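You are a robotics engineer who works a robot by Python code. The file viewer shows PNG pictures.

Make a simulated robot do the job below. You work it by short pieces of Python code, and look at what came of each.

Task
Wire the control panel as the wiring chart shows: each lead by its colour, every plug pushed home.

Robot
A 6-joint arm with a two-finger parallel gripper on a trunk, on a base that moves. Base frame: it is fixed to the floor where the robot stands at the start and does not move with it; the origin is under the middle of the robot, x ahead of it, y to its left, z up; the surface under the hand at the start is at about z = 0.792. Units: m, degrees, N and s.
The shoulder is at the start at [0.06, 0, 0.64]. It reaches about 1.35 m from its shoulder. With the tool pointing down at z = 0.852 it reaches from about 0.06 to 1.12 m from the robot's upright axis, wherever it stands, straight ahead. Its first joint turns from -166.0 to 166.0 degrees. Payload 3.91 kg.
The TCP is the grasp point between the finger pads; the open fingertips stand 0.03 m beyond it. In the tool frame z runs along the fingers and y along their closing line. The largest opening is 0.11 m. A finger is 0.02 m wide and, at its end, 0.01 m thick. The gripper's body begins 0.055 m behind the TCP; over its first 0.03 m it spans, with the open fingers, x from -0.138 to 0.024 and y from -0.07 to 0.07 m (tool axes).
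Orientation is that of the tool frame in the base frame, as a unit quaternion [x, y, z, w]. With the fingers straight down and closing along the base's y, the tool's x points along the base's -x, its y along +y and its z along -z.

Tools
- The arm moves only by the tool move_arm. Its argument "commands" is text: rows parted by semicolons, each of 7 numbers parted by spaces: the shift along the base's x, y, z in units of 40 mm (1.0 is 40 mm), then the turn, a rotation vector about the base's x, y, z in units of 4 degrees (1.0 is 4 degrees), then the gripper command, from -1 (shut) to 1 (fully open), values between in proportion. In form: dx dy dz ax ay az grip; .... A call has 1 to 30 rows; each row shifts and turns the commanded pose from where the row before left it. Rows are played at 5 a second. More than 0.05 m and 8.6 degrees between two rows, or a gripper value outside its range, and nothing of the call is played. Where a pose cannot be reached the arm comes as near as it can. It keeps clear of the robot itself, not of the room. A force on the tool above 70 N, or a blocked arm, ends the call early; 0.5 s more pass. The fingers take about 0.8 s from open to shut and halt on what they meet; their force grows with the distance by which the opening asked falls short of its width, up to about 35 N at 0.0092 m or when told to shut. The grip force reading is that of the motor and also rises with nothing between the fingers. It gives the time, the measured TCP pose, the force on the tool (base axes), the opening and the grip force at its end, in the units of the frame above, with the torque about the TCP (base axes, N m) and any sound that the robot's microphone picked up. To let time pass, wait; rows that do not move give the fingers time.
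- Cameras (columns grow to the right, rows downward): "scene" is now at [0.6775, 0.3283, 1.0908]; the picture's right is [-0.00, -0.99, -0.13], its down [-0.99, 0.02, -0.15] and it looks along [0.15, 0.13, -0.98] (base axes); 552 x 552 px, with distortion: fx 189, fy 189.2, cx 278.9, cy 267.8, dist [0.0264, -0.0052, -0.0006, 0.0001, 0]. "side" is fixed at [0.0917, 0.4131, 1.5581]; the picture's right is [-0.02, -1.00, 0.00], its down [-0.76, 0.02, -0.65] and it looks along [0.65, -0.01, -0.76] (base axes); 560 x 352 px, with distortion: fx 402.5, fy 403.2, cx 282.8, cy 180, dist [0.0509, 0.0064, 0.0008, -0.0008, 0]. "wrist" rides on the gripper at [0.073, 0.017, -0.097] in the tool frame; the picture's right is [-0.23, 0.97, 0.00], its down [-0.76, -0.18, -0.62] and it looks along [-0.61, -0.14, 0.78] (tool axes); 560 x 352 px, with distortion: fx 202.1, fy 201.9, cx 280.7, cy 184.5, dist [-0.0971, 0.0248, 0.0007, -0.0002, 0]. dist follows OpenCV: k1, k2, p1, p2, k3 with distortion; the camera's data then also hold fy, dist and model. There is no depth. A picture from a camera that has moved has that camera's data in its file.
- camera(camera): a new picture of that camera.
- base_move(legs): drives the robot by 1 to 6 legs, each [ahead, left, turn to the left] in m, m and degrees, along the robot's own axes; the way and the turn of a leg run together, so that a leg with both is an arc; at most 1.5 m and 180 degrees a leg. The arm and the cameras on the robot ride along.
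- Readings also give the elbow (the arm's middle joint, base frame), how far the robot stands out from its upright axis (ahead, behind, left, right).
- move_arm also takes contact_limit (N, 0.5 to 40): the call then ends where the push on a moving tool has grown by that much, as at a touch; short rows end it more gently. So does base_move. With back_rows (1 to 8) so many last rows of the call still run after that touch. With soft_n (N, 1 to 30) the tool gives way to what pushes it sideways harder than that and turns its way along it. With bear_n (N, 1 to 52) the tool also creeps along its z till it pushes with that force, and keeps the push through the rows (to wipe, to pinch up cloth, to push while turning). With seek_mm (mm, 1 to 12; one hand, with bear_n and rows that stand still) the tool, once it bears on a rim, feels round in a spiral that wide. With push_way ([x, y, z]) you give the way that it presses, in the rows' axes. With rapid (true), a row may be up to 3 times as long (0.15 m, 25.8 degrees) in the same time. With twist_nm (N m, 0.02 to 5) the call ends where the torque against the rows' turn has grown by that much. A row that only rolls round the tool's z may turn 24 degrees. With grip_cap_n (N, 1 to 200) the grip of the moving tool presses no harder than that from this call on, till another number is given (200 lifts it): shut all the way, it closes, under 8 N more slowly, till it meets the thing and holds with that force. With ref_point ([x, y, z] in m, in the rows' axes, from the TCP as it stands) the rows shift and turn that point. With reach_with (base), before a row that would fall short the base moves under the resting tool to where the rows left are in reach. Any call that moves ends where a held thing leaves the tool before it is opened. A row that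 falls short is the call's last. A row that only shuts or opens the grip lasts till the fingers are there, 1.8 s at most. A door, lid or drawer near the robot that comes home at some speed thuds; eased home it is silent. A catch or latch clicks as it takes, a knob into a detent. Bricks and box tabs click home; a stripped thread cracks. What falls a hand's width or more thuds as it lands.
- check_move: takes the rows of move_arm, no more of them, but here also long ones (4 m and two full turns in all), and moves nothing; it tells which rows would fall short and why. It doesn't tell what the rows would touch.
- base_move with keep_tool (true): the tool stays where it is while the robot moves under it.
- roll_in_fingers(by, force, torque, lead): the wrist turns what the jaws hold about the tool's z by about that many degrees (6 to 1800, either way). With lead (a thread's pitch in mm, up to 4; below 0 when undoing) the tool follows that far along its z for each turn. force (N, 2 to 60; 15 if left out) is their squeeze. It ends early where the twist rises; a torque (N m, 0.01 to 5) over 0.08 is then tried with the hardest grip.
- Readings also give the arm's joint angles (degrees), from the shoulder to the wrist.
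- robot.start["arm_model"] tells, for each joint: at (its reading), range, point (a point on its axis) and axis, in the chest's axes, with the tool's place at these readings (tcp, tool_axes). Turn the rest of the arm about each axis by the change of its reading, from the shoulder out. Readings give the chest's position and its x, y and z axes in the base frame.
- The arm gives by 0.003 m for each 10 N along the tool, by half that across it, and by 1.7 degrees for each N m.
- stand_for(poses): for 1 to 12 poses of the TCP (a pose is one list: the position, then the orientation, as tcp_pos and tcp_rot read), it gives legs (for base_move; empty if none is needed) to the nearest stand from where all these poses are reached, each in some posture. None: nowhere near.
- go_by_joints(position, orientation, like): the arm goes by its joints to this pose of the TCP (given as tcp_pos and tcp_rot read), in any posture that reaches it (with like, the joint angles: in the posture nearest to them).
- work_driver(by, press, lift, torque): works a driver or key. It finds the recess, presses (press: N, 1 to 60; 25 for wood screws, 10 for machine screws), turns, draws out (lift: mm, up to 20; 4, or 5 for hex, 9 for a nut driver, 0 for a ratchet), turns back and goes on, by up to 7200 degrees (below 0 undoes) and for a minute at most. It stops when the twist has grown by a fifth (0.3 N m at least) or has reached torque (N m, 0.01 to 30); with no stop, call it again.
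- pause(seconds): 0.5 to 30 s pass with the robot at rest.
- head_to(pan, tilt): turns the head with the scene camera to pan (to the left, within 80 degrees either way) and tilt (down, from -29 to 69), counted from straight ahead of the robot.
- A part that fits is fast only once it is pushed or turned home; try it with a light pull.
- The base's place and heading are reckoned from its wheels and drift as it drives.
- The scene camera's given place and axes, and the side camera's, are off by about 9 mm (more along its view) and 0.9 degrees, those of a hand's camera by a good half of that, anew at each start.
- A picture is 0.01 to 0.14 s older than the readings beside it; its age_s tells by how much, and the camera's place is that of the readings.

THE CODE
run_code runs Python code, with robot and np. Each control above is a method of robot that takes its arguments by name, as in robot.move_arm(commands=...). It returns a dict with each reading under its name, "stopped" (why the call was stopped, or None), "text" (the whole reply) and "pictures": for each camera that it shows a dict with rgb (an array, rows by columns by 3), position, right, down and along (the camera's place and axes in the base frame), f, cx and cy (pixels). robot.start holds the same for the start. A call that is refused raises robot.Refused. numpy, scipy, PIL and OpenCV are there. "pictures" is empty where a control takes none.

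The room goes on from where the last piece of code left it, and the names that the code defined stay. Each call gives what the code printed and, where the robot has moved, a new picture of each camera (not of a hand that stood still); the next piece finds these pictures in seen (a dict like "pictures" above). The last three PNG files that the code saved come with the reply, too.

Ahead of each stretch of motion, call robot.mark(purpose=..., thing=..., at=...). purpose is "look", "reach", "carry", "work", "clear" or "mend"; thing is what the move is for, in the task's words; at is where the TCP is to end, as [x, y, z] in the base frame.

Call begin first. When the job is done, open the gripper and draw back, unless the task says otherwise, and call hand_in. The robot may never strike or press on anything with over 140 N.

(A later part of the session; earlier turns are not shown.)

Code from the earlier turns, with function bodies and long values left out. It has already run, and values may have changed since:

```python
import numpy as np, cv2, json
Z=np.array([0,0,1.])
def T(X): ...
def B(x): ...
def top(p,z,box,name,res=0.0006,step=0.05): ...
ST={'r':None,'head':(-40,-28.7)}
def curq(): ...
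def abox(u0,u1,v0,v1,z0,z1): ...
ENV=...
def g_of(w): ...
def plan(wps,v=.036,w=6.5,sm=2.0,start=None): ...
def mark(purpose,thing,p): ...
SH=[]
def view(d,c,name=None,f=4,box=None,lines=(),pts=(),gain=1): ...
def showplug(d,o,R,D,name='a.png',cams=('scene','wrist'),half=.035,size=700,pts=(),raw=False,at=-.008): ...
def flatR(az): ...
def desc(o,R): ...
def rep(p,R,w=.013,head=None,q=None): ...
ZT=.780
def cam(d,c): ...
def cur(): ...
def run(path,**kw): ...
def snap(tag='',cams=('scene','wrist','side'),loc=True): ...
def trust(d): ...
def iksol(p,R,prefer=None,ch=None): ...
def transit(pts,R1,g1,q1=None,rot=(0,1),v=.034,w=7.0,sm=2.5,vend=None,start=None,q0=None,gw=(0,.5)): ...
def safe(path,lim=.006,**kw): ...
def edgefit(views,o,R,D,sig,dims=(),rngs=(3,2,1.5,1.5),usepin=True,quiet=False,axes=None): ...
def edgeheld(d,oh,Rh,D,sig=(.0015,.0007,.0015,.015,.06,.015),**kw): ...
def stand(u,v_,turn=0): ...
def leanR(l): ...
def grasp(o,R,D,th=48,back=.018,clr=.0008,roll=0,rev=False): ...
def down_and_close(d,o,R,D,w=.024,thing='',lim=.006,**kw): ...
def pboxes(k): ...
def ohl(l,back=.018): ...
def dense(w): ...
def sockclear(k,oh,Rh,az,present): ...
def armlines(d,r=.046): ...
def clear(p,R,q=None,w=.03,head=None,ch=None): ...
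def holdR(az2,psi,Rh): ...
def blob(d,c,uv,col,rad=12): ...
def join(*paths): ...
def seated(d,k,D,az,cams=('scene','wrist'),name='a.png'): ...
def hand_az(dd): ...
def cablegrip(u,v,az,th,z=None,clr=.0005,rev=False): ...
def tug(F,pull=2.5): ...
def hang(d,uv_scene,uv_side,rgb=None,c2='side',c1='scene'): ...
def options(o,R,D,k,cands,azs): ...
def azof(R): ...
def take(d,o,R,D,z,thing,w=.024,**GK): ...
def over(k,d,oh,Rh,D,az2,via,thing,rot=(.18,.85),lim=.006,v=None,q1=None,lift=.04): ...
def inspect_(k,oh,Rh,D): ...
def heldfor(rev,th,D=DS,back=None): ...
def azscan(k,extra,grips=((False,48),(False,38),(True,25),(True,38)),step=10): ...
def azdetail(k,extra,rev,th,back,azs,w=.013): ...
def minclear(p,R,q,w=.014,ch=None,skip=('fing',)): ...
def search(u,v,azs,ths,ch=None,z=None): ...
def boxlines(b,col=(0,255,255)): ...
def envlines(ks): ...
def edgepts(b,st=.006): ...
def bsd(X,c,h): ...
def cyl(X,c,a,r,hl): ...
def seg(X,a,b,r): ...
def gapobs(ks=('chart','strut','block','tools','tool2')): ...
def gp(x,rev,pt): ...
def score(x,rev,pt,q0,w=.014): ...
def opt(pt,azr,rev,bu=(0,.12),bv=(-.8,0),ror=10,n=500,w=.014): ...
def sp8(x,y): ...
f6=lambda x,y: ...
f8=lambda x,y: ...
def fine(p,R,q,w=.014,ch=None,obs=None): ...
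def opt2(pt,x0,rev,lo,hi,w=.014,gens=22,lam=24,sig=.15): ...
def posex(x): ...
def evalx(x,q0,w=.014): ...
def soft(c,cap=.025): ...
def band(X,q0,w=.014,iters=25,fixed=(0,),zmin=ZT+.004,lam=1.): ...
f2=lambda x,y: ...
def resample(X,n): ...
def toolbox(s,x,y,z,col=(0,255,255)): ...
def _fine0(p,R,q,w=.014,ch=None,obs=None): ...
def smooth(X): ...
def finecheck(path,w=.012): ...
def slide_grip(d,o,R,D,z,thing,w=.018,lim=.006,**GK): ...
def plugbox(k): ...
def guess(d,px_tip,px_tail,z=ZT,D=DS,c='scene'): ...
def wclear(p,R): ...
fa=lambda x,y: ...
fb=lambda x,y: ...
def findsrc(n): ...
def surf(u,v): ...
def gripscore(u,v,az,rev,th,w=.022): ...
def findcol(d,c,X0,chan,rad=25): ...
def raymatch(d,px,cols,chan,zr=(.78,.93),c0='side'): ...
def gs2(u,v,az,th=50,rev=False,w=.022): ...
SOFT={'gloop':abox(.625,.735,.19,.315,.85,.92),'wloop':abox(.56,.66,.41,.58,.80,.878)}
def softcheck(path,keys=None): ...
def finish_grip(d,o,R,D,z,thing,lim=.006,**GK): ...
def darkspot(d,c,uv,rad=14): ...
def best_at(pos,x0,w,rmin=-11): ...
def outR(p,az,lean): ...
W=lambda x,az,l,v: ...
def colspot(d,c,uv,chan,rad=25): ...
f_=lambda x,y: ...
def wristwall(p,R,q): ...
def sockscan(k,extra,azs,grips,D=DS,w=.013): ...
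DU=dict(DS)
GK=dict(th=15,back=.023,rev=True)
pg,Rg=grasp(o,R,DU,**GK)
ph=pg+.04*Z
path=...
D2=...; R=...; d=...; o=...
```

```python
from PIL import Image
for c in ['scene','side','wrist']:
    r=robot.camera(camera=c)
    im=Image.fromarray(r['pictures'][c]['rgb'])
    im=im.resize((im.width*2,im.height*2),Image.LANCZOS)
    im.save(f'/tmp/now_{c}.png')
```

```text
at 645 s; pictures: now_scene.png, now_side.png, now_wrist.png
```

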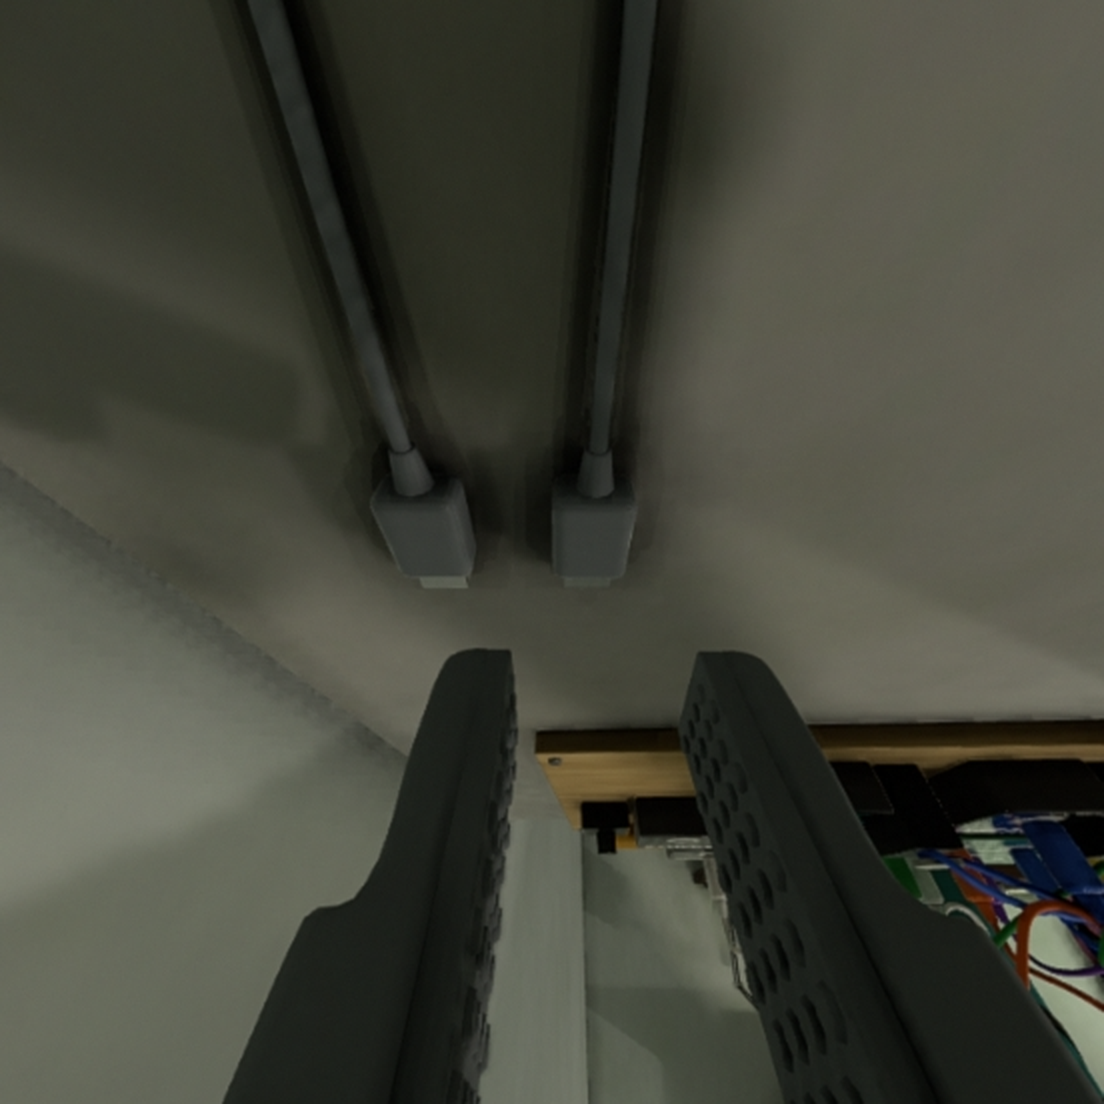

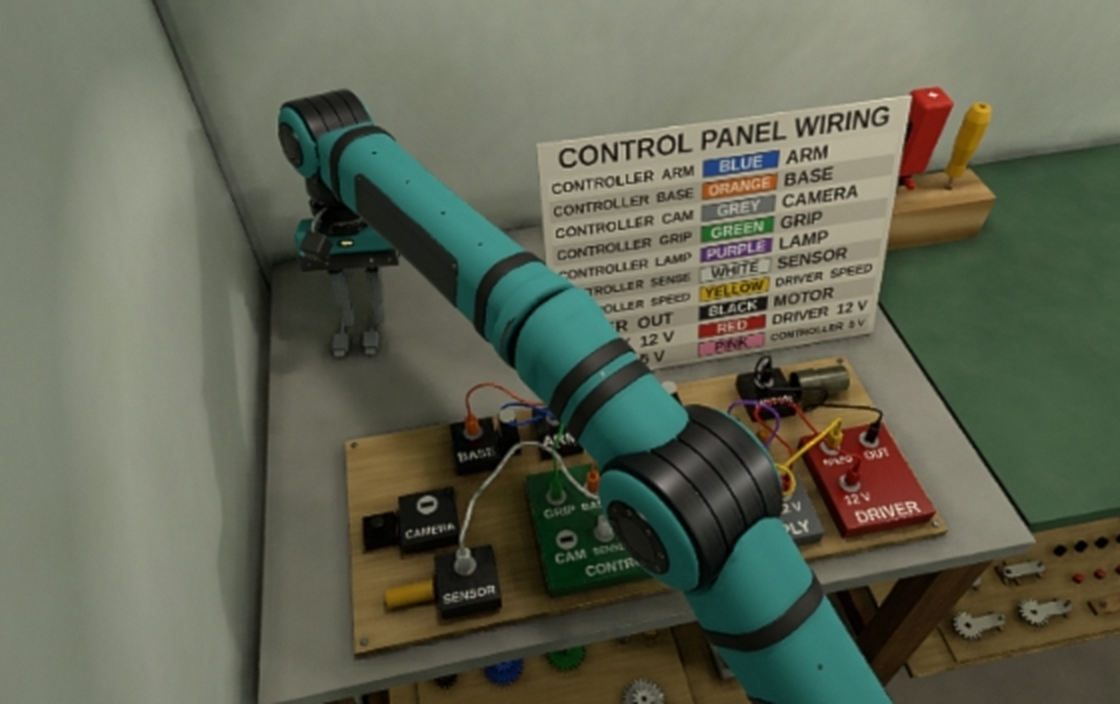

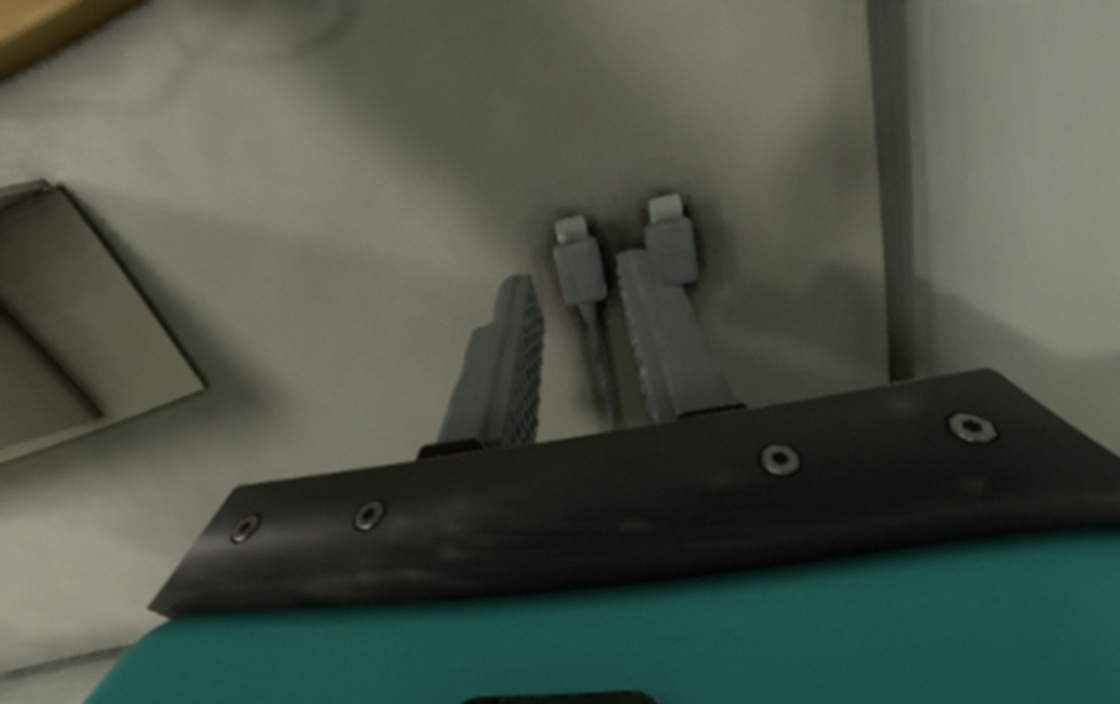

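```python
for n in ['down_and_close','check','plan','line','enter','push','edgeheld','handpts']:
    s=findsrc(n)
    print(n, s[1] if s else None)
```

```text
down_and_close def down_and_close(d,o,R,D,w=.024,thing='',lim=.006,**kw):
    trust(d);pg,Rg=grasp(o,R,D,**kw)
    path=plan([(pg+.012*R[:,2]-.003*R[:,0],Rg,g_of(w),.02),(pg,Rg,g_of(w),.008)],sm=1.5)
    if not safe(path,lim):return None
    mark('reach',thing,pg)
    r=run(path+[(pg,Rg,g_of(w)),(pg,Rg,-1),(pg,Rg,-1)]);return intool(pg,Rg,o,R)

check def check(path,head=None,q=None,quiet=False,ch=None):
    q=curq() if q is None else q;worst={};em=0;qs=[]
    for i,(p,R,g) in enumerate(path):
        q,e=ik(p,R,q,ch);em=max(em,e);qs.append(q)
        for k,(d,n) in clear(p,R,q,max((g+1)*.055,.013),head,ch).items():
            if k not in worst or d<worst[k][0]:worst[k]=(d,n,i)
    qs=np.array(qs)
    if not quiet:
        print(len(path),'rows; ikerr %.4f'%em,'q end',np.round(q),'max dq',np.round(np.abs(np.diff(qs,axis=0)).max(0)) if len(qs)>1 else '','| J5',np.round([qs[:,4].min(),qs[:,4].max()]))
        print('  clear:',{k:'%.0f %s@%d'%(d*1000,n,i) for k,(d,n,i) in worst.items() if d<.05})
    return em,worst,q

plan def plan(wps,v=.036,w=6.5,sm=2.0,start=None):
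    """wps: (pos,R,grip[,speed]); smooth samples, one per row"""
    p0,R0=start or cur(); L=[(p0,R0,ST['g'])]+[tuple(x[:3]) for x in wps]; ts=[0]
    for i,x in enumerate(wps):
        a,b=L[i],L[i+1]; vv=x[3] if len(x)>3 else v
        ts.append(ts[-1]+max(np.linalg.norm(b[0]-a[0])/vv,np.degrees(Rot.from_matrix(b[1]@a[1].T).magnitude())/w,1e-3))
    ts=np.array(ts);n=max(1,int(np.ceil(ts[-1]+sm)));ts*=(n-sm)/ts[-1] if n>sm else 1
    sl=Slerp(ts,Rot.from_matrix([x[1] for x in L]));Pm=np.array([x[0] for x in L]);G=np.array([x[2] for x in L]);out=[]
    for k in range(1,n+1):
        tt=np.clip(k-np.linspace(0,sm,15),0,ts[-1])
        out.append((np.array([np.interp(tt,ts,Pm[:,j]).mean() for j in range(3)]),sl(tt).mean().as_matrix(),float(np.interp(tt,ts,G).mean())))
    out[-1]=L[-1]
    return out

line def line(p1,R1=None,g=None,step=.002,start=None):
    p0,R0=start or cur();R1=R0 if R1 is None else R1;g=ST['g'] if g is None else g
    n=max(1,int(np.ceil(max(np.linalg.norm(p1-p0)/step,np.degrees(Rot.from_matrix(R1@R0.T).magnitude())/3)-1e-6)));w=Rot.from_matrix(R1@R0.T).as_rotvec()
    return [(p0+(p1-p0)*k/n,rv(w*k/n)@R0,g) for k in range(1,n+1)]

enter def enter(k,d,oh,Rh,D,thing,az=None,depth=.0035):
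    trust(d);ps,Rs=aim(k,d,oh,Rh,az);print('shift',np.round(T(ps-cur()[0])*1000,1));mark('work',thing,ps);ST['seat']=(k,oh,D,ps)
    a=line(ps+(D['Lp']+.003)*Z,Rs,step=.006);path=a+line(ps+(D['Lp']-depth)*Z,step=.0022,start=a[-1][:2]);r=run(path+[path[-1]]*3);return report(r)

push def push(F,h,dz=None):
    p,R=cur();lat=np.clip(F[:2]/5000,-.001,.001);k,oh,D,ps=ST['seat'];p1=np.r_[(p+B(np.r_[lat,0]))[:2],ps[2]-.0045 if dz is None else p[2]-dz]
    path=line(p1,step=.0025);return report(run(path+[path[-1]]*3))

edgeheld def edgeheld(d,oh,Rh,D,sig=(.0015,.0007,.0015,.015,.06,.015),**kw):
    o,R,D2=edgefit([(d,'scene'),(d,'wrist')],d['p']+d['R']@oh,d['R']@Rh,D,list(sig),**kw);oh,Rh=intool(d['p'],d['R'],o,R)
    print(' in hand',np.round(oh*1000,1),'lean %.1f side %.1f roll %.1f'%(np.degrees(np.arctan2(Rh[2,0],-Rh[0,0])),np.degrees(Rh[1,0]),np.degrees(Rh[1,2])),'tip',np.round((oh+Rh[:,0]*D['Lp'])*1000,1));return oh,Rh

handpts def handpts(w,head):
    f=gbox((-.01,.01),(w/2,w/2+.011),(-.055,.03),(2,2,12)); f=np.r_[f,f*[1,-1,1],gbox((-.01,.01),(-w/2-.017,w/2+.017),(-.055,.003),(2,2,4))]
    return {'fing':(f,0),'body':(gbox((-.024,.024),(-.061,.061),(-.115,-.055),(3,9,4)),0),'flange':(gbox((0,0),(0,0),(-.17,-.13),(1,1,3)),.043),'wrist':(np.array([[0,0,-.205]]),.06),
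     'wcam':(np.array([[.081,.018,-.108]]),.018),'head':(HP+np.r_[gbox(*HB,(7,3,4)),gbox((-.012,.012),(-.038,-.014),(.09,.09),(2,2,1))]@headR(*head).T,0),'neck':(HP+np.array([[0,0,0],[.025,0,-.005]]),.018)}
at 645 s; pictures: none, as the robot has not moved
```

```python
DU.update(W=.0181,L=.0258,Lp=.009,pw=.0122)
x=take(d,o,R,DU,ZT,'first grey plug',w=.026,**GK)
if x: d,oh,Rh=x
print(ST['r']['grip_width'])
```

```text
5 rows; ikerr 0.0000 q end [-40.  49.  44.   9.  99.  35.] max dq [0. 0. 2. 0. 2. 0.] | J5 [ 99. 103.]
  clear: {'fing': '1 table@4', 'head': '47 table@4', 'neck': '44 wallB@1'}
t 647.1 tcpT [0.909  0.4883 0.8122] F(T) [ 0.3  0.4 -0.6] tq [-0.03, 0.0, 0.02] w 0.0165 gf 35.5 stop: None
    mean force: [-0.18, 0.07, -0.14]
snap 146 first grey plug closed
 t [ 0.43  1.47  1.7  -0.16] n 176 res 0.15
 no rings
 est-cmd (table) mm [-0.3  0.  -0. ] deg [-0.1  -0.14 -0.09]
 held [13.3  0.  31.1] lean 165.1
 edge fit: moved mm [ 0.3 -0.2  0.8] deg [ 0.3  0.3 -0.3] +- [0.1 0.1 0.1] [0.4 0.3 0.4] {'scene': 47, 'wrist': 59} res 0.15 {}
 in hand [13.8  0.2 30.4] lean 164.9 side 0.3 roll 0.3 tip [22.5  0.2 32.8]
0.0165
at 647 s; pictures: scene, wrist, side, a.png
```

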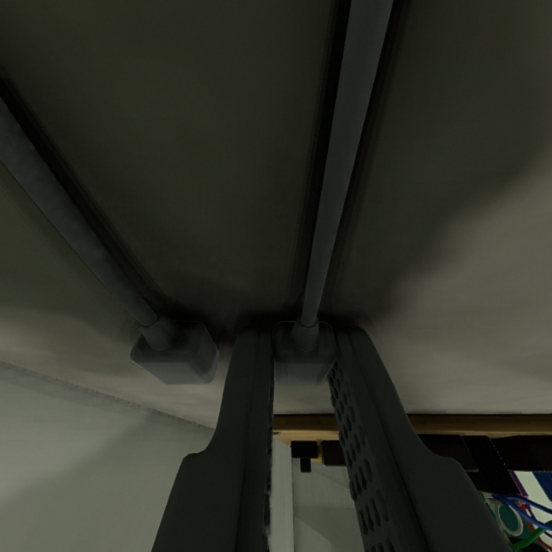

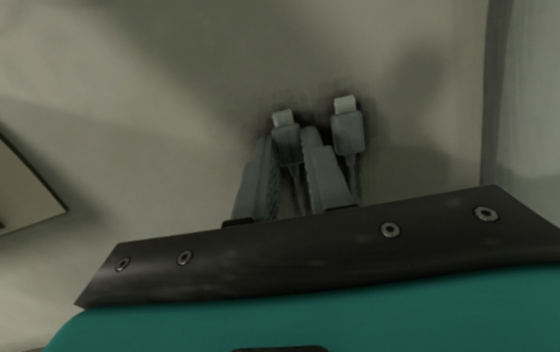

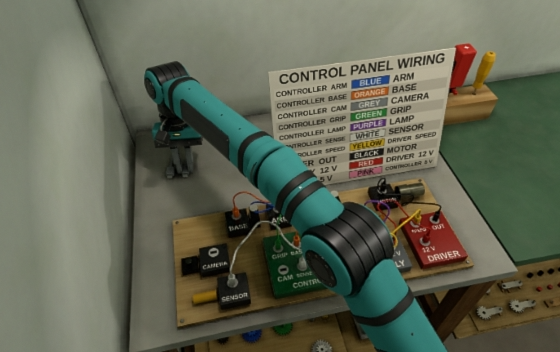

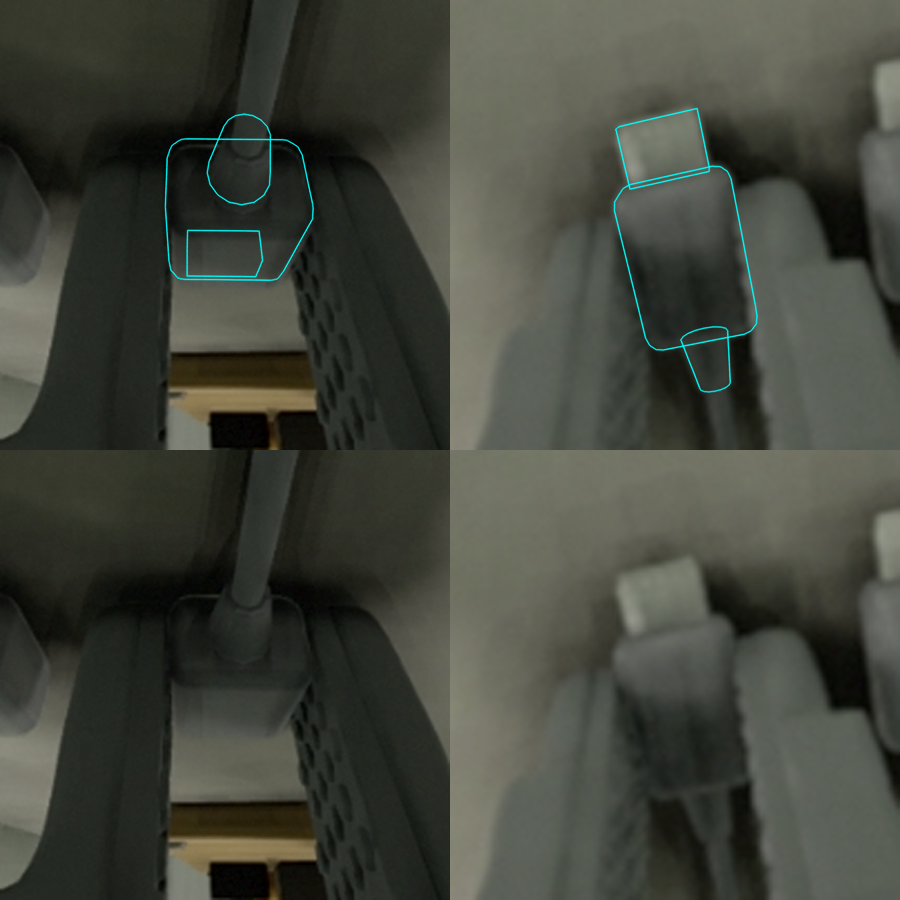

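```python
oh=np.array([.0136,0,.0307]);Rh=leanR(165)
def toolfor(front,az,h,oh=None,Rh_=None,z=ZT,D=DU):
    Rp=flatR(az);Rt=Rp@Rh_.T;return B([front[0],front[1],z+D['H']/2+h])-Rt@oh,Rt
trust(d)
p0,R0=cur()
print(T(p0+R0@oh),azof(R0@Rh))
way=[((.880,.490),180,.008),((.858,.468),215,.012),((.856,.42),255,.012),((.876,.372),285,.012),((.898,.324),294,.006),((.90,.32),294,.0003)]
wps=[toolfor(f,a,h,oh,Rh)+(-1,s) for (f,a,h),s in zip(way,[.012,.025,.025,.025,.02,.006])]
path=plan(wps,w=7.,sm=2.)
print(safe(path))
# the slanted grip that follows
for fr in [(.90,.32),(.90,.33),(.91,.32)]:
  for az in (-55,-66,-80):
    for th in (46,50):
        Rp=flatR(az);op=B([fr[0],fr[1],ZT+DU['H']/2]);pg,Rg=grasp(op,Rp,DU,th=th,back=.02)
        so=iksol(pg,Rg,curq())
        print(fr,az,th,len(so),end='')
        if so: rep(pg,Rg,.026,q=so[0])
        else: print()
```

```text
[0.8871 0.49   0.7862] 173.89731722890502
22 rows; ikerr 0.0000 q end [-37.  33.  73. -15.  76. -84.] max dq [1. 1. 2. 2. 2. 7.] | J5 [ 76. 101.]
  clear: {'fing': '1 table@21', 'body': '45 chart@21', 'wcam': '40 chart@18', 'head': '37 wallL@8', 'neck': '48 wallB@0'}
True
(0.9, 0.32) -55 46 2 q [-44.  32.  80. -49.  73. 105.] err 0.0000 {'fing': '1 table', 'body': '50 table', 'wcam': '28 table', 'head': '48 chart'}
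(0.9, 0.32) -55 50 2 q [-45.  32.  81. -53.  74. 108.] err 0.0000 {'fing': '1 table', 'body': '45 table', 'wcam': '17 table', 'head': '53 chart'}
(0.9, 0.32) -66 46 2 q [-44.  35.  75. -46.  82. 111.] err 0.0000 {'fing': '1 table', 'body': '50 table', 'wcam': '28 table', 'head': '55 chart'}
(0.9, 0.32) -66 50 2 q [-45.  36.  75. -49.  84. 112.] err 0.0000 {'fing': '1 table', 'body': '45 table', 'wcam': '17 table', 'head': '59 chart'}
(0.9, 0.32) -80 46 2 q [-44.  40.  67. -42.  94. 117.] err 0.0000 {'fing': '1 table', 'body': '50 table', 'wcam': '28 table'}
(0.9, 0.32) -80 50 2 q [-44.  41.  66. -45.  95. 118.] err 0.0000 {'fing': '1 table', 'body': '45 table', 'wrist': '53 wallL', 'wcam': '17 table'}
(0.9, 0.33) -55 46 2 q [-45.  32.  80. -48.  74. 105.] err 0.0000 {'fing': '1 table', 'body': '50 table', 'wcam': '28 table', 'head': '57 chart'}
(0.9, 0.33) -55 50 2 q [-46.  33.  80. -52.  75. 108.] err 0.0000 {'fing': '1 table', 'body': '45 table', 'wcam': '17 table'}
(0.9, 0.33) -66 46 2 q [-45.  36.  74. -46.  83. 111.] err 0.0000 {'fing': '1 table', 'body': '50 table', 'wcam': '28 table'}
(0.9, 0.33) -66 50 2 q [-46.  36.  74. -49.  84. 112.] err 0.0000 {'fing': '1 table', 'body': '45 table', 'wrist': '57 wallL', 'wcam': '17 table'}
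(0.9, 0.33) -80 46 2 q [-44.  40.  66. -42.  94. 117.] err 0.0000 {'fing': '1 table', 'body': '50 table', 'wrist': '55 wallL', 'wcam': '28 table'}
(0.9, 0.33) -80 50 2 q [-45.  41.  65. -45.  96. 118.] err 0.0000 {'fing': '1 table', 'body': '45 table', 'wrist': '43 wallL', 'wcam': '17 table', 'fore': '57 wallL'}
(0.91, 0.32) -55 46 2 q [-44.  33.  79. -49.  73. 105.] err 0.0000 {'fing': '1 table', 'body': '50 table', 'wcam': '28 table', 'head': '52 chart'}
(0.91, 0.32) -55 50 2 q [-45.  33.  80. -53.  74. 107.] err 0.0000 {'fing': '1 table', 'body': '45 table', 'wcam': '17 table', 'head': '57 chart'}
(0.91, 0.32) -66 46 2 q [-44.  36.  73. -46.  83. 110.] err 0.0000 {'fing': '1 table', 'body': '50 table', 'wcam': '28 table', 'head': '60 chart'}
(0.91, 0.32) -66 50 2 q [-45.  37.  73. -49.  84. 112.] err 0.0000 {'fing': '1 table', 'body': '45 table', 'wcam': '17 table'}
(0.91, 0.32) -80 46 2 q [-43.  41.  65. -42.  94. 117.] err 0.0000 {'fing': '1 table', 'body': '50 table', 'wcam': '28 table'}
(0.91, 0.32) -80 50 2 q [-44.  42.  65. -45.  96. 117.] err 0.0000 {'fing': '1 table', 'body': '45 table', 'wrist': '53 wallL', 'wcam': '17 table'}
at 647 s; pictures: scene, wrist, side
```

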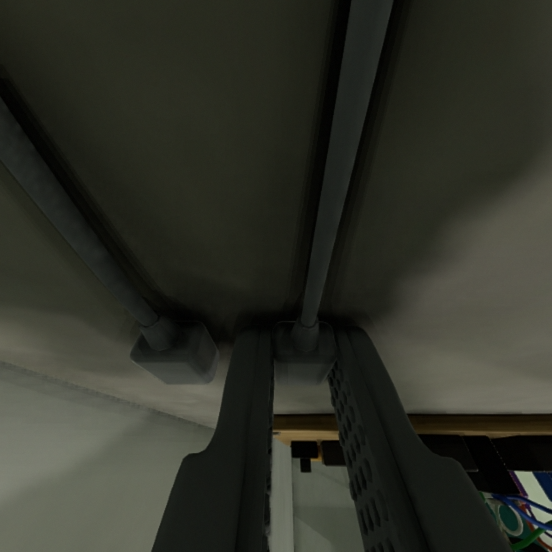

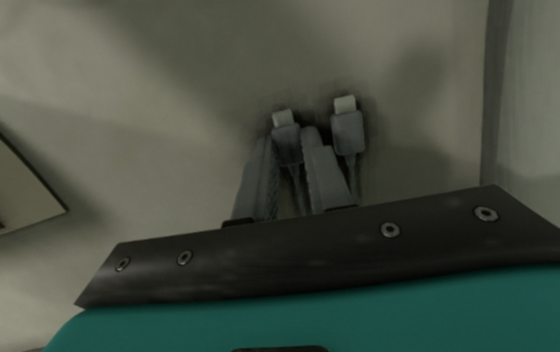

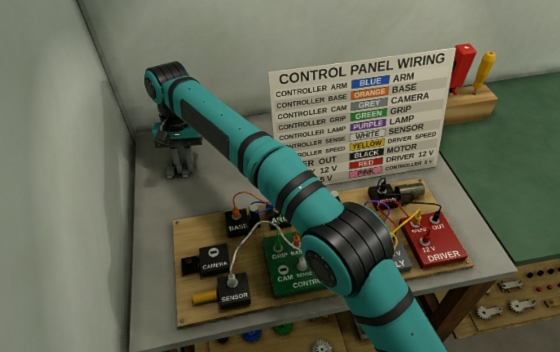

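```python
mark('carry','first grey plug',path[-1][0])
r=run(path+[path[-1]])
d=snap('grey laid');o2,R2=edgeheld(d,oh,Rh,DU);showplug(d,d['p']+d['R']@o2,d['R']@R2,DU,size=450,raw=True)
print(T(d['p']+d['R']@o2),azof(d['R']@R2))
```

```text
t 651.8 tcpT [0.8914 0.341  0.8118] F(T) [-0.3  1.   2.2] tq [0.05, -0.02, 0.02] w 0.0165 gf 35.0 stop: None
snap 147 grey laid
 t [-1.26 -0.32  1.31 -0.  ] n 190 res 0.25
 no rings
 est-cmd (table) mm [ 0.1  0.3 -0.1] deg [-0.05  0.2  -0.28]
 edge fit: moved mm [ 0.  -0.3  0.6] deg [ 0.2 -0.7 -0.4] +- [0.1 0.1 0.1] [0.4 0.3 0.4] {'scene': 45, 'wrist': 58} res 0.17 {}
 in hand [13.8  0.3 30.1] lean 165.7 side 0.4 roll 0.2 tip [22.5  0.3 32.3]
[0.8996 0.32   0.7865] -66.71146447875333
at 652 s; pictures: scene, wrist, side, a.png
```

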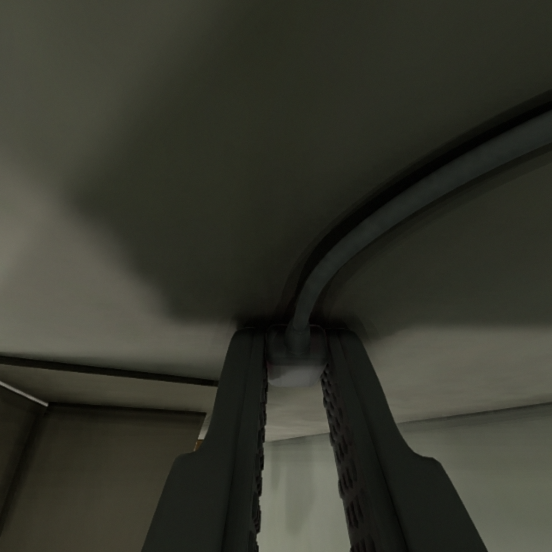

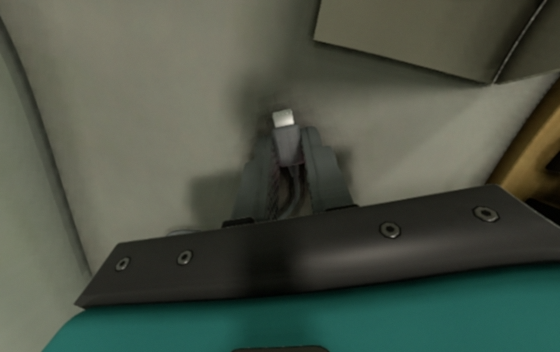

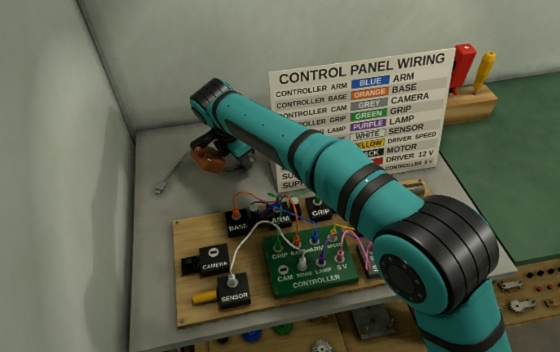

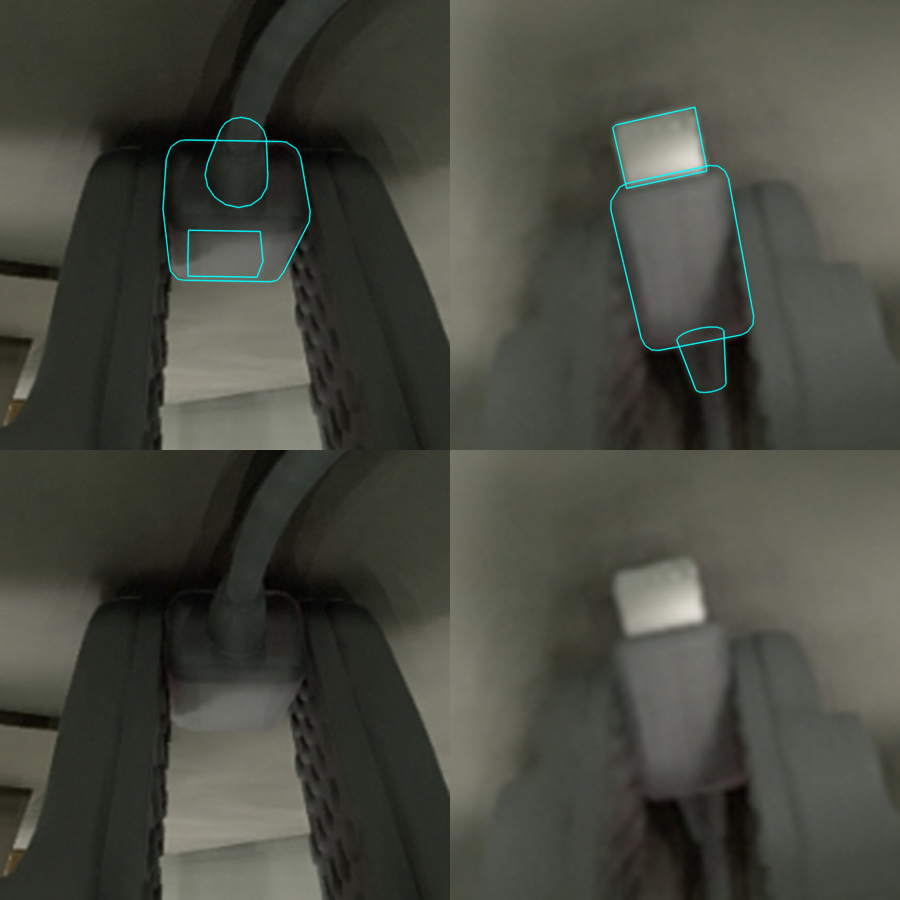

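```python
box=(.78,1.09,.2,.62)
a=top(cam(d,'side'),ZT+.003,box,'t1.png',res=.0006);b=top(cam(d,'scene'),ZT+.003,box,'t2.png',res=.0006)
view(d,'side','t3.png',6,(130,90,290,220),gain=1.3);
```

```text
at 652 s; pictures: t1.png, t2.png, t3.png
```

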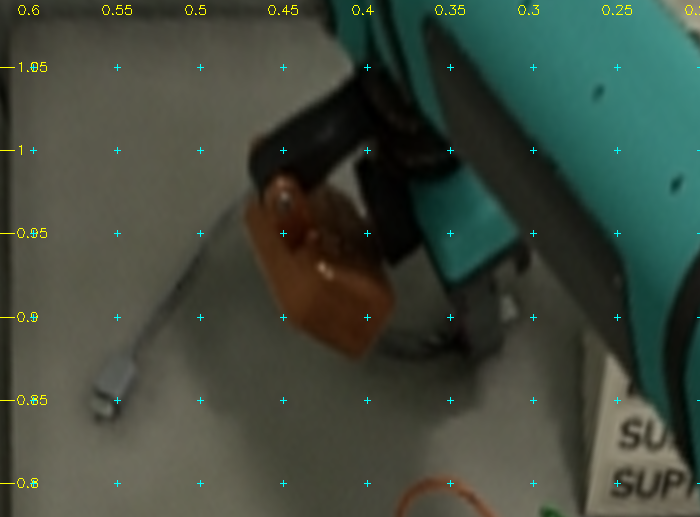

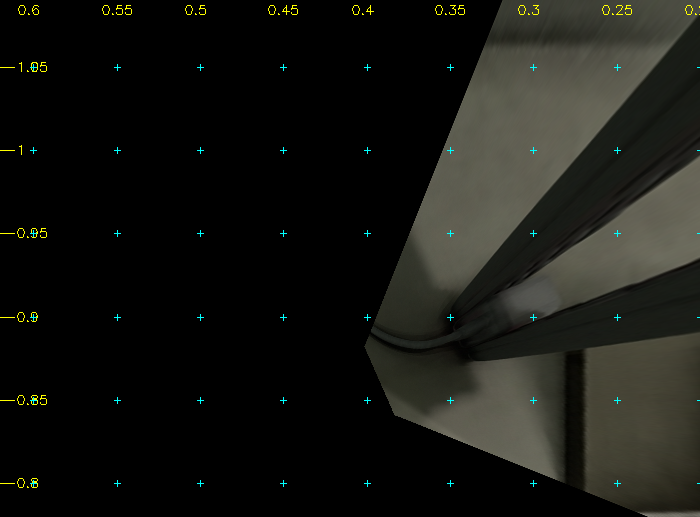

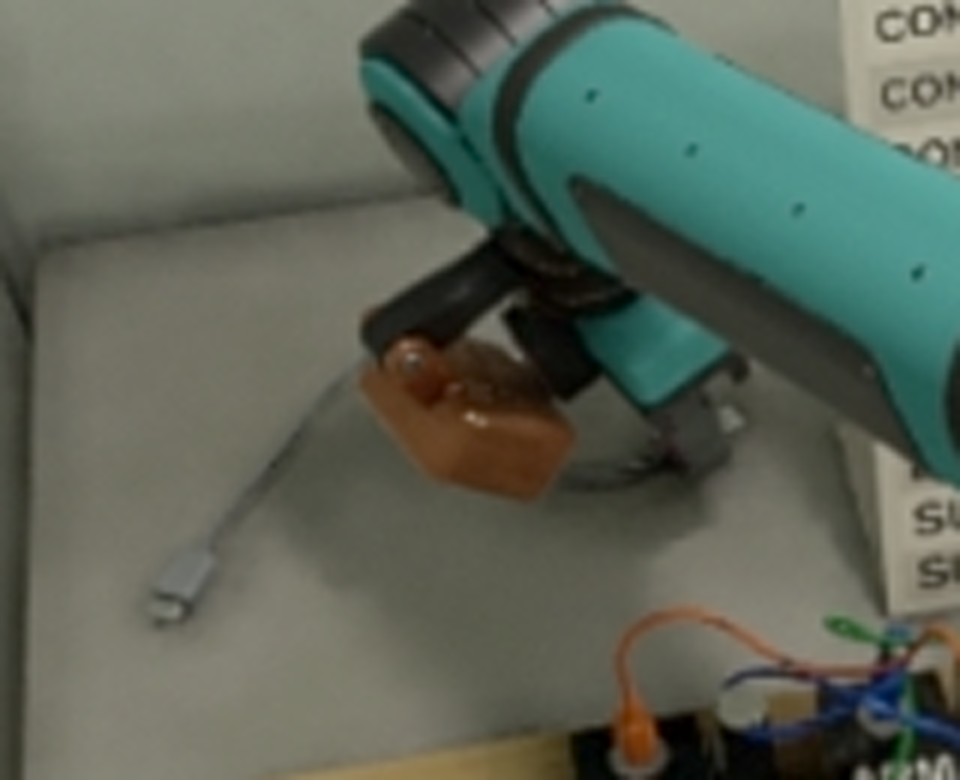

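```python
box=(.80,1.09,.28,.62)
ims=[]
for i in (143,144,145):
    print(i,SH[i]['tag'])
a=top(cam(SH[144],'side'),ZT+.003,box,'t1.png',res=.0005)
b=top(cam(d,'wrist'),ZT+.003,(.80,1.09,.2,.62),'t2.png',res=.0005)
print(robot.start['arm_model']['joints'] if 'joints' in robot.start['arm_model'] else robot.start['arm_model'])
```

```text
143 above cSENSE
144 left cSENSE
145 above grey 1
{'at': [-32.73, -1.28, 0.0, 92.83, -0.05, 88.37, 32.74], 'range': [[-164.0, 164.0], [-84.0, 118.0], [0.0, 0.0], [2.0, 147.0], [-164.0, 164.0], [-115.0, 115.0], [-172.0, 172.0]], 'point': [[-0.0013, -0.0005, -0.1493], [-0.0017, -0.0007, 0.0007], [-0.0055, -0.003, 0.1785], [0.0245, 0.0165, 0.5945], [0.1727, 0.1118, 0.6364], [0.4856, 0.3129, 0.6274], [0.4859, 0.313, 0.5574]], 'axis': [[0.0026, 0.0011, -1.0], [-0.5407, 0.8412, -0.0005], [0.0, 0.0, 0.0], [-0.5407, 0.8412, -0.0005], [0.841, 0.5405, -0.0242], [-0.5407, 0.8412, -0.0014], [0.0043, 0.0011, -1.0]], 'slides': [False, False, False, False, False, False, False], 'tcp': [0.4865, 0.3131, 0.4224], 'tool_axes': [[-1.0, 0.0001, -0.0043], [0.0001, 1.0, 0.0011], [0.0043, 0.0011, -1.0]]}
at 652 s; pictures: t1.png, t2.png
```

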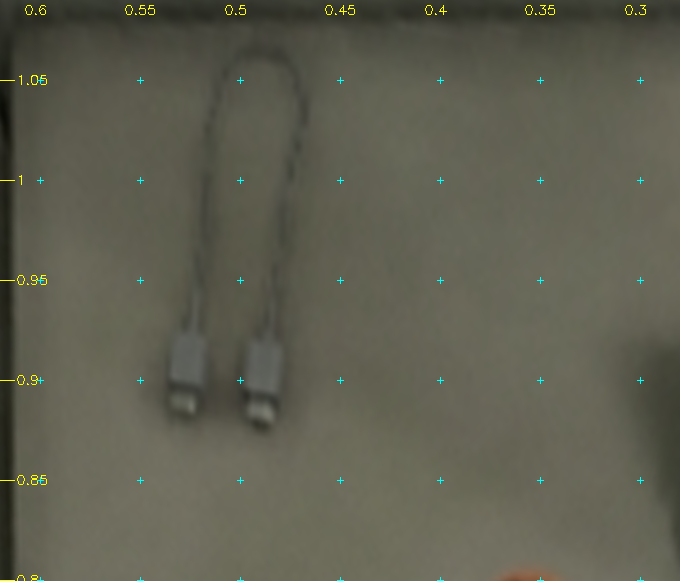

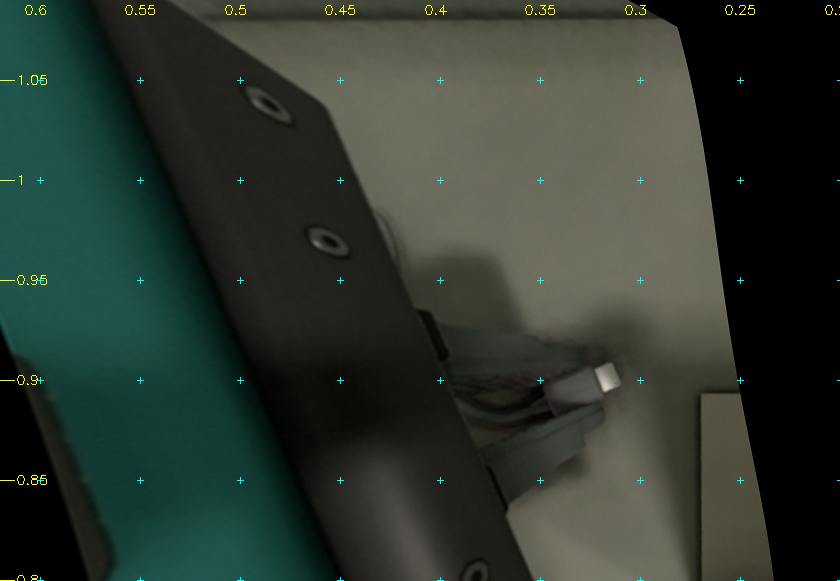

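```python
trust(d);p0,R0=cur();oL=d['p']+d['R']@oh;oL[2]=ZT+DU['H']/2;RL=flatR(azof(d['R']@Rh))
mark('clear','first grey plug',p0)
r=run([(p0,R0,g_of(.034))]*2)
d=snap('grey released')
o,R,_=edgefit([(d,'scene'),(d,'wrist')],oL,RL,DU,[.004,.004,.0005,.02,.02,.3],rngs=(6,4,3,2,1.5))
showplug(d,o,R,DU,size=450,raw=True);print(T(o),azof(R))
```

```text
t 652.6 tcpT [0.8915 0.3409 0.8115] F(T) [-0.3  0.5  1.8] tq [-0.02, -0.03, -0.01] w 0.0336 gf 0.0 stop: None
    mean force: [-0.51, 0.09, 2.29]
snap 148 grey released
 t [ 2.54 -0.87  2.37 -2.98] n 183 res 0.25
 no rings
 est-cmd (table) mm [ 0.1  0.1 -0. ] deg [0.01 0.07 0.44]
 edge fit: moved mm [-1.5 -5.1  0.6] deg [ -0.8  -0.6 -19.4] +- [0.2 0.1 0.3] [0.9 0.8 0.6] {'scene': 79, 'wrist': 81} res 0.31 {}
[0.8946 0.3195 0.7863] -85.63778470929245
at 653 s; pictures: scene, wrist, side, a.png
```

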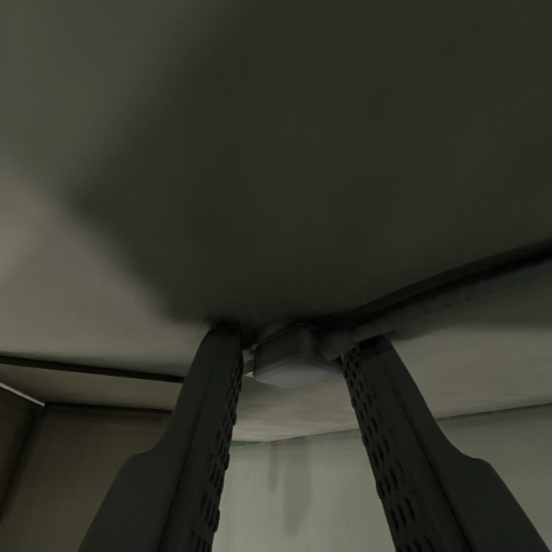

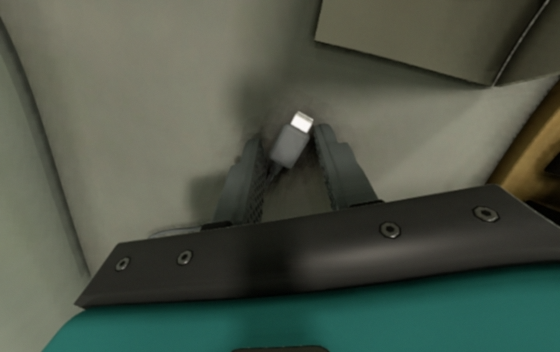

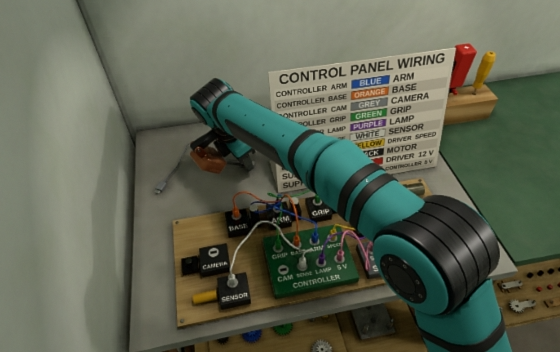

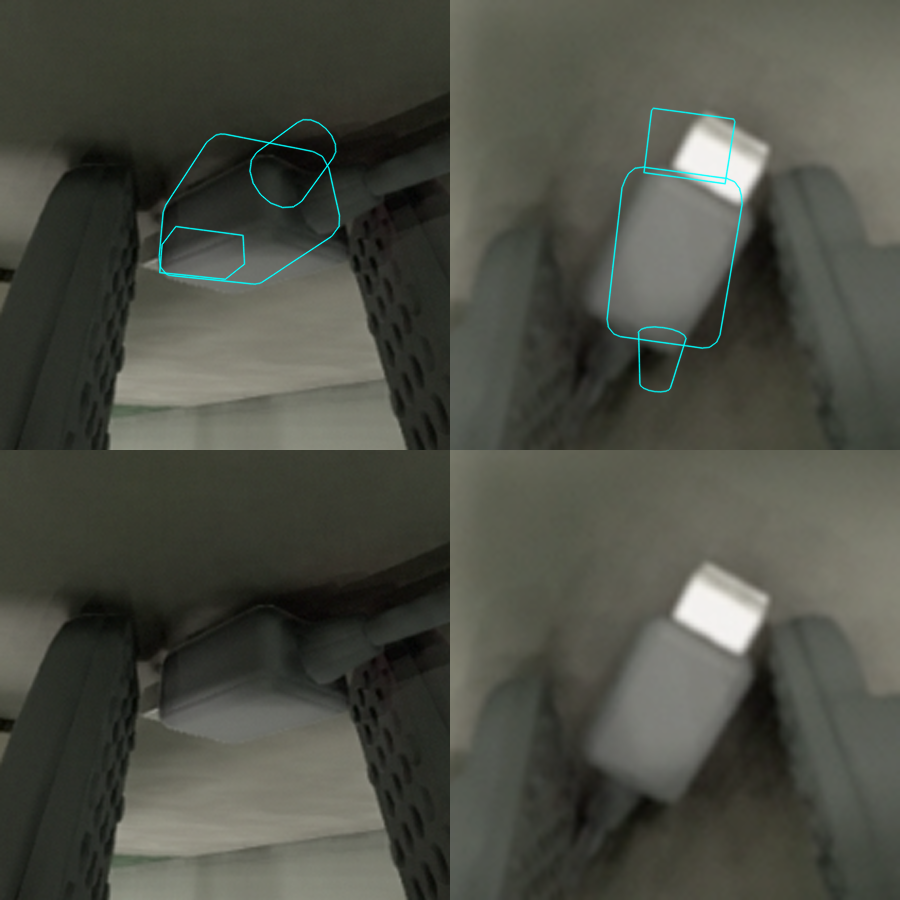

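```python
o,R=guess(d,(303,113),(281,166),D=DU,c='wrist')
o,R,_=edgefit([(d,'scene'),(d,'wrist')],o,R,DU,[.003,.003,.0005,.02,.02,.2],rngs=(4,3,2,1.5))
showplug(d,o,R,DU,size=450,raw=True);print(T(o),azof(R));oA,RA=o,R
o2,R2=guess(d,(156.5,193),(164,182.5),D=DU,c='side')
o2,R2,_=edgefit([(d,'side')],o2,R2,DU,[.003,.003,.0002,.01,.01,.2],rngs=(2,1.5,1.5))
print(T(o2),azof(R2));showplug(d,o2,R2,DU,name='b.png',cams=('side',),size=500,raw=True,half=.05)
for az in (azof(R2)-6,azof(R2),azof(R2)+6):
    for th in (30,35,40,44,48):
        pg,Rg=grasp(o2,flatR(az),DU,th=th,back=.02);so=iksol(pg,Rg,curq());print(round(az),th,len(so),end='')
        if so: rep(pg,Rg,.026,q=so[0])
        else: print()
```

```text
edge fit: moved mm [-0.3 -0.3  0. ] deg [-0.5 -1.9 -2.4] +- [0.1 0.1 0.1] [0.9 0.4 0.6] {'scene': 108, 'wrist': 103} res 0.28 {}
[0.8914 0.3199 0.7857] -102.42079541908659
 edge fit: moved mm [-2.9 -3.6  0. ] deg [0.  0.  7.8] +- [1.  1.6 0.2] [0.6 0.6 5.1] {'side': 15} res 0.14 {}
[0.8501 0.5568 0.7857] 156.45098570745316
150 30 2 q [ -40.   50.   44.   26.  101. -120.] err 0.0000 {'fing': '1 table', 'body': '30 wallL', 'head': '21 wallL', 'neck': '58 wallL'}
150 35 2 q [ -40.   52.   42.   30.  104. -119.] err 0.0000 {'fing': '1 table', 'body': '34 wallL', 'wrist': '49 wallB', 'wcam': '55 table', 'head': '25 wallL', 'upper': '45 PcLAMP'}
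150 40 2 q [ -39.   53.   40.   34.  107. -119.] err 0.0000 {'fing': '1 table', 'body': '38 wallL', 'wrist': '35 wallB', 'wcam': '43 table', 'head': '30 wallL', 'fore': '49 wallB', 'fore0': '47 PcLAMP', 'upper': '28 PcLAMP'}
150 44 2 q [ -38.   55.   39.   38.  110. -118.] err 0.0000 {'fing': '1 table', 'body': '41 wallL', 'wrist': '24 wallB', 'wcam': '33 table', 'head': '34 wallL', 'fore': '38 wallB', 'fore0': '34 PcLAMP', 'upper': '15 PcLAMP'}
150 48 2 q [ -38.   56.   38.   42.  112. -117.] err 0.0000 {'fing': '1 table', 'body': '44 wallL', 'flange': '53 wallB', 'wrist': '13 wallB', 'wcam': '22 table', 'head': '38 wallL', 'fore': '27 wallB', 'fore0': '21 PcLAMP', 'upper': '1 PcLAMP'}
156 30 2 q [ -41.   52.   40.   24.  105. -124.] err 0.0000 {'fing': '1 table', 'body': '24 wallL', 'wrist': '59 wallL', 'head': '21 wallL', 'neck': '56 wallL', 'upper': '44 PcLAMP'}
156 35 2 q [ -40.   54.   38.   29.  109. -123.] err 0.0000 {'fing': '1 table', 'body': '28 wallL', 'wrist': '42 wallB', 'wcam': '55 table', 'head': '25 wallL', 'fore': '56 wallB', 'fore0': '42 PcLAMP', 'upper': '23 PcLAMP'}
156 40 2 q [ -39.   56.   35.   33.  113. -122.] err 0.0000 {'fing': '1 table', 'body': '31 wallL', 'wrist': '27 wallB', 'wcam': '43 table', 'head': '29 wallL', 'fore': '41 wallB', 'fore0': '21 PcLAMP', 'upper': '2 PcLAMP'}
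156 44 0
156 48 0
162 30 2 q [ -41.   54.   36.   23.  109. -129.] err 0.0000 {'fing': '1 table', 'body': '19 wallL', 'flange': '52 wallL', 'wrist': '46 wallL', 'head': '22 wallL', 'neck': '54 wallL', 'fore0': '42 PcSENSE', 'upper': '26 PcLAMP'}
162 35 2 q [ -41.   57.   33.   27.  114. -127.] err 0.0000 {'fing': '1 table', 'body': '21 wallL', 'flange': '55 wallL', 'wrist': '37 wallB', 'wcam': '55 table', 'head': '25 wallL', 'neck': '59 wallL', 'fore': '51 wallB', 'fore0': '17 PcSENSE', 'upper': '0 PcLAMP'}
162 40 0
162 44 0
162 48 0
at 653 s; pictures: a.png, b.png
```

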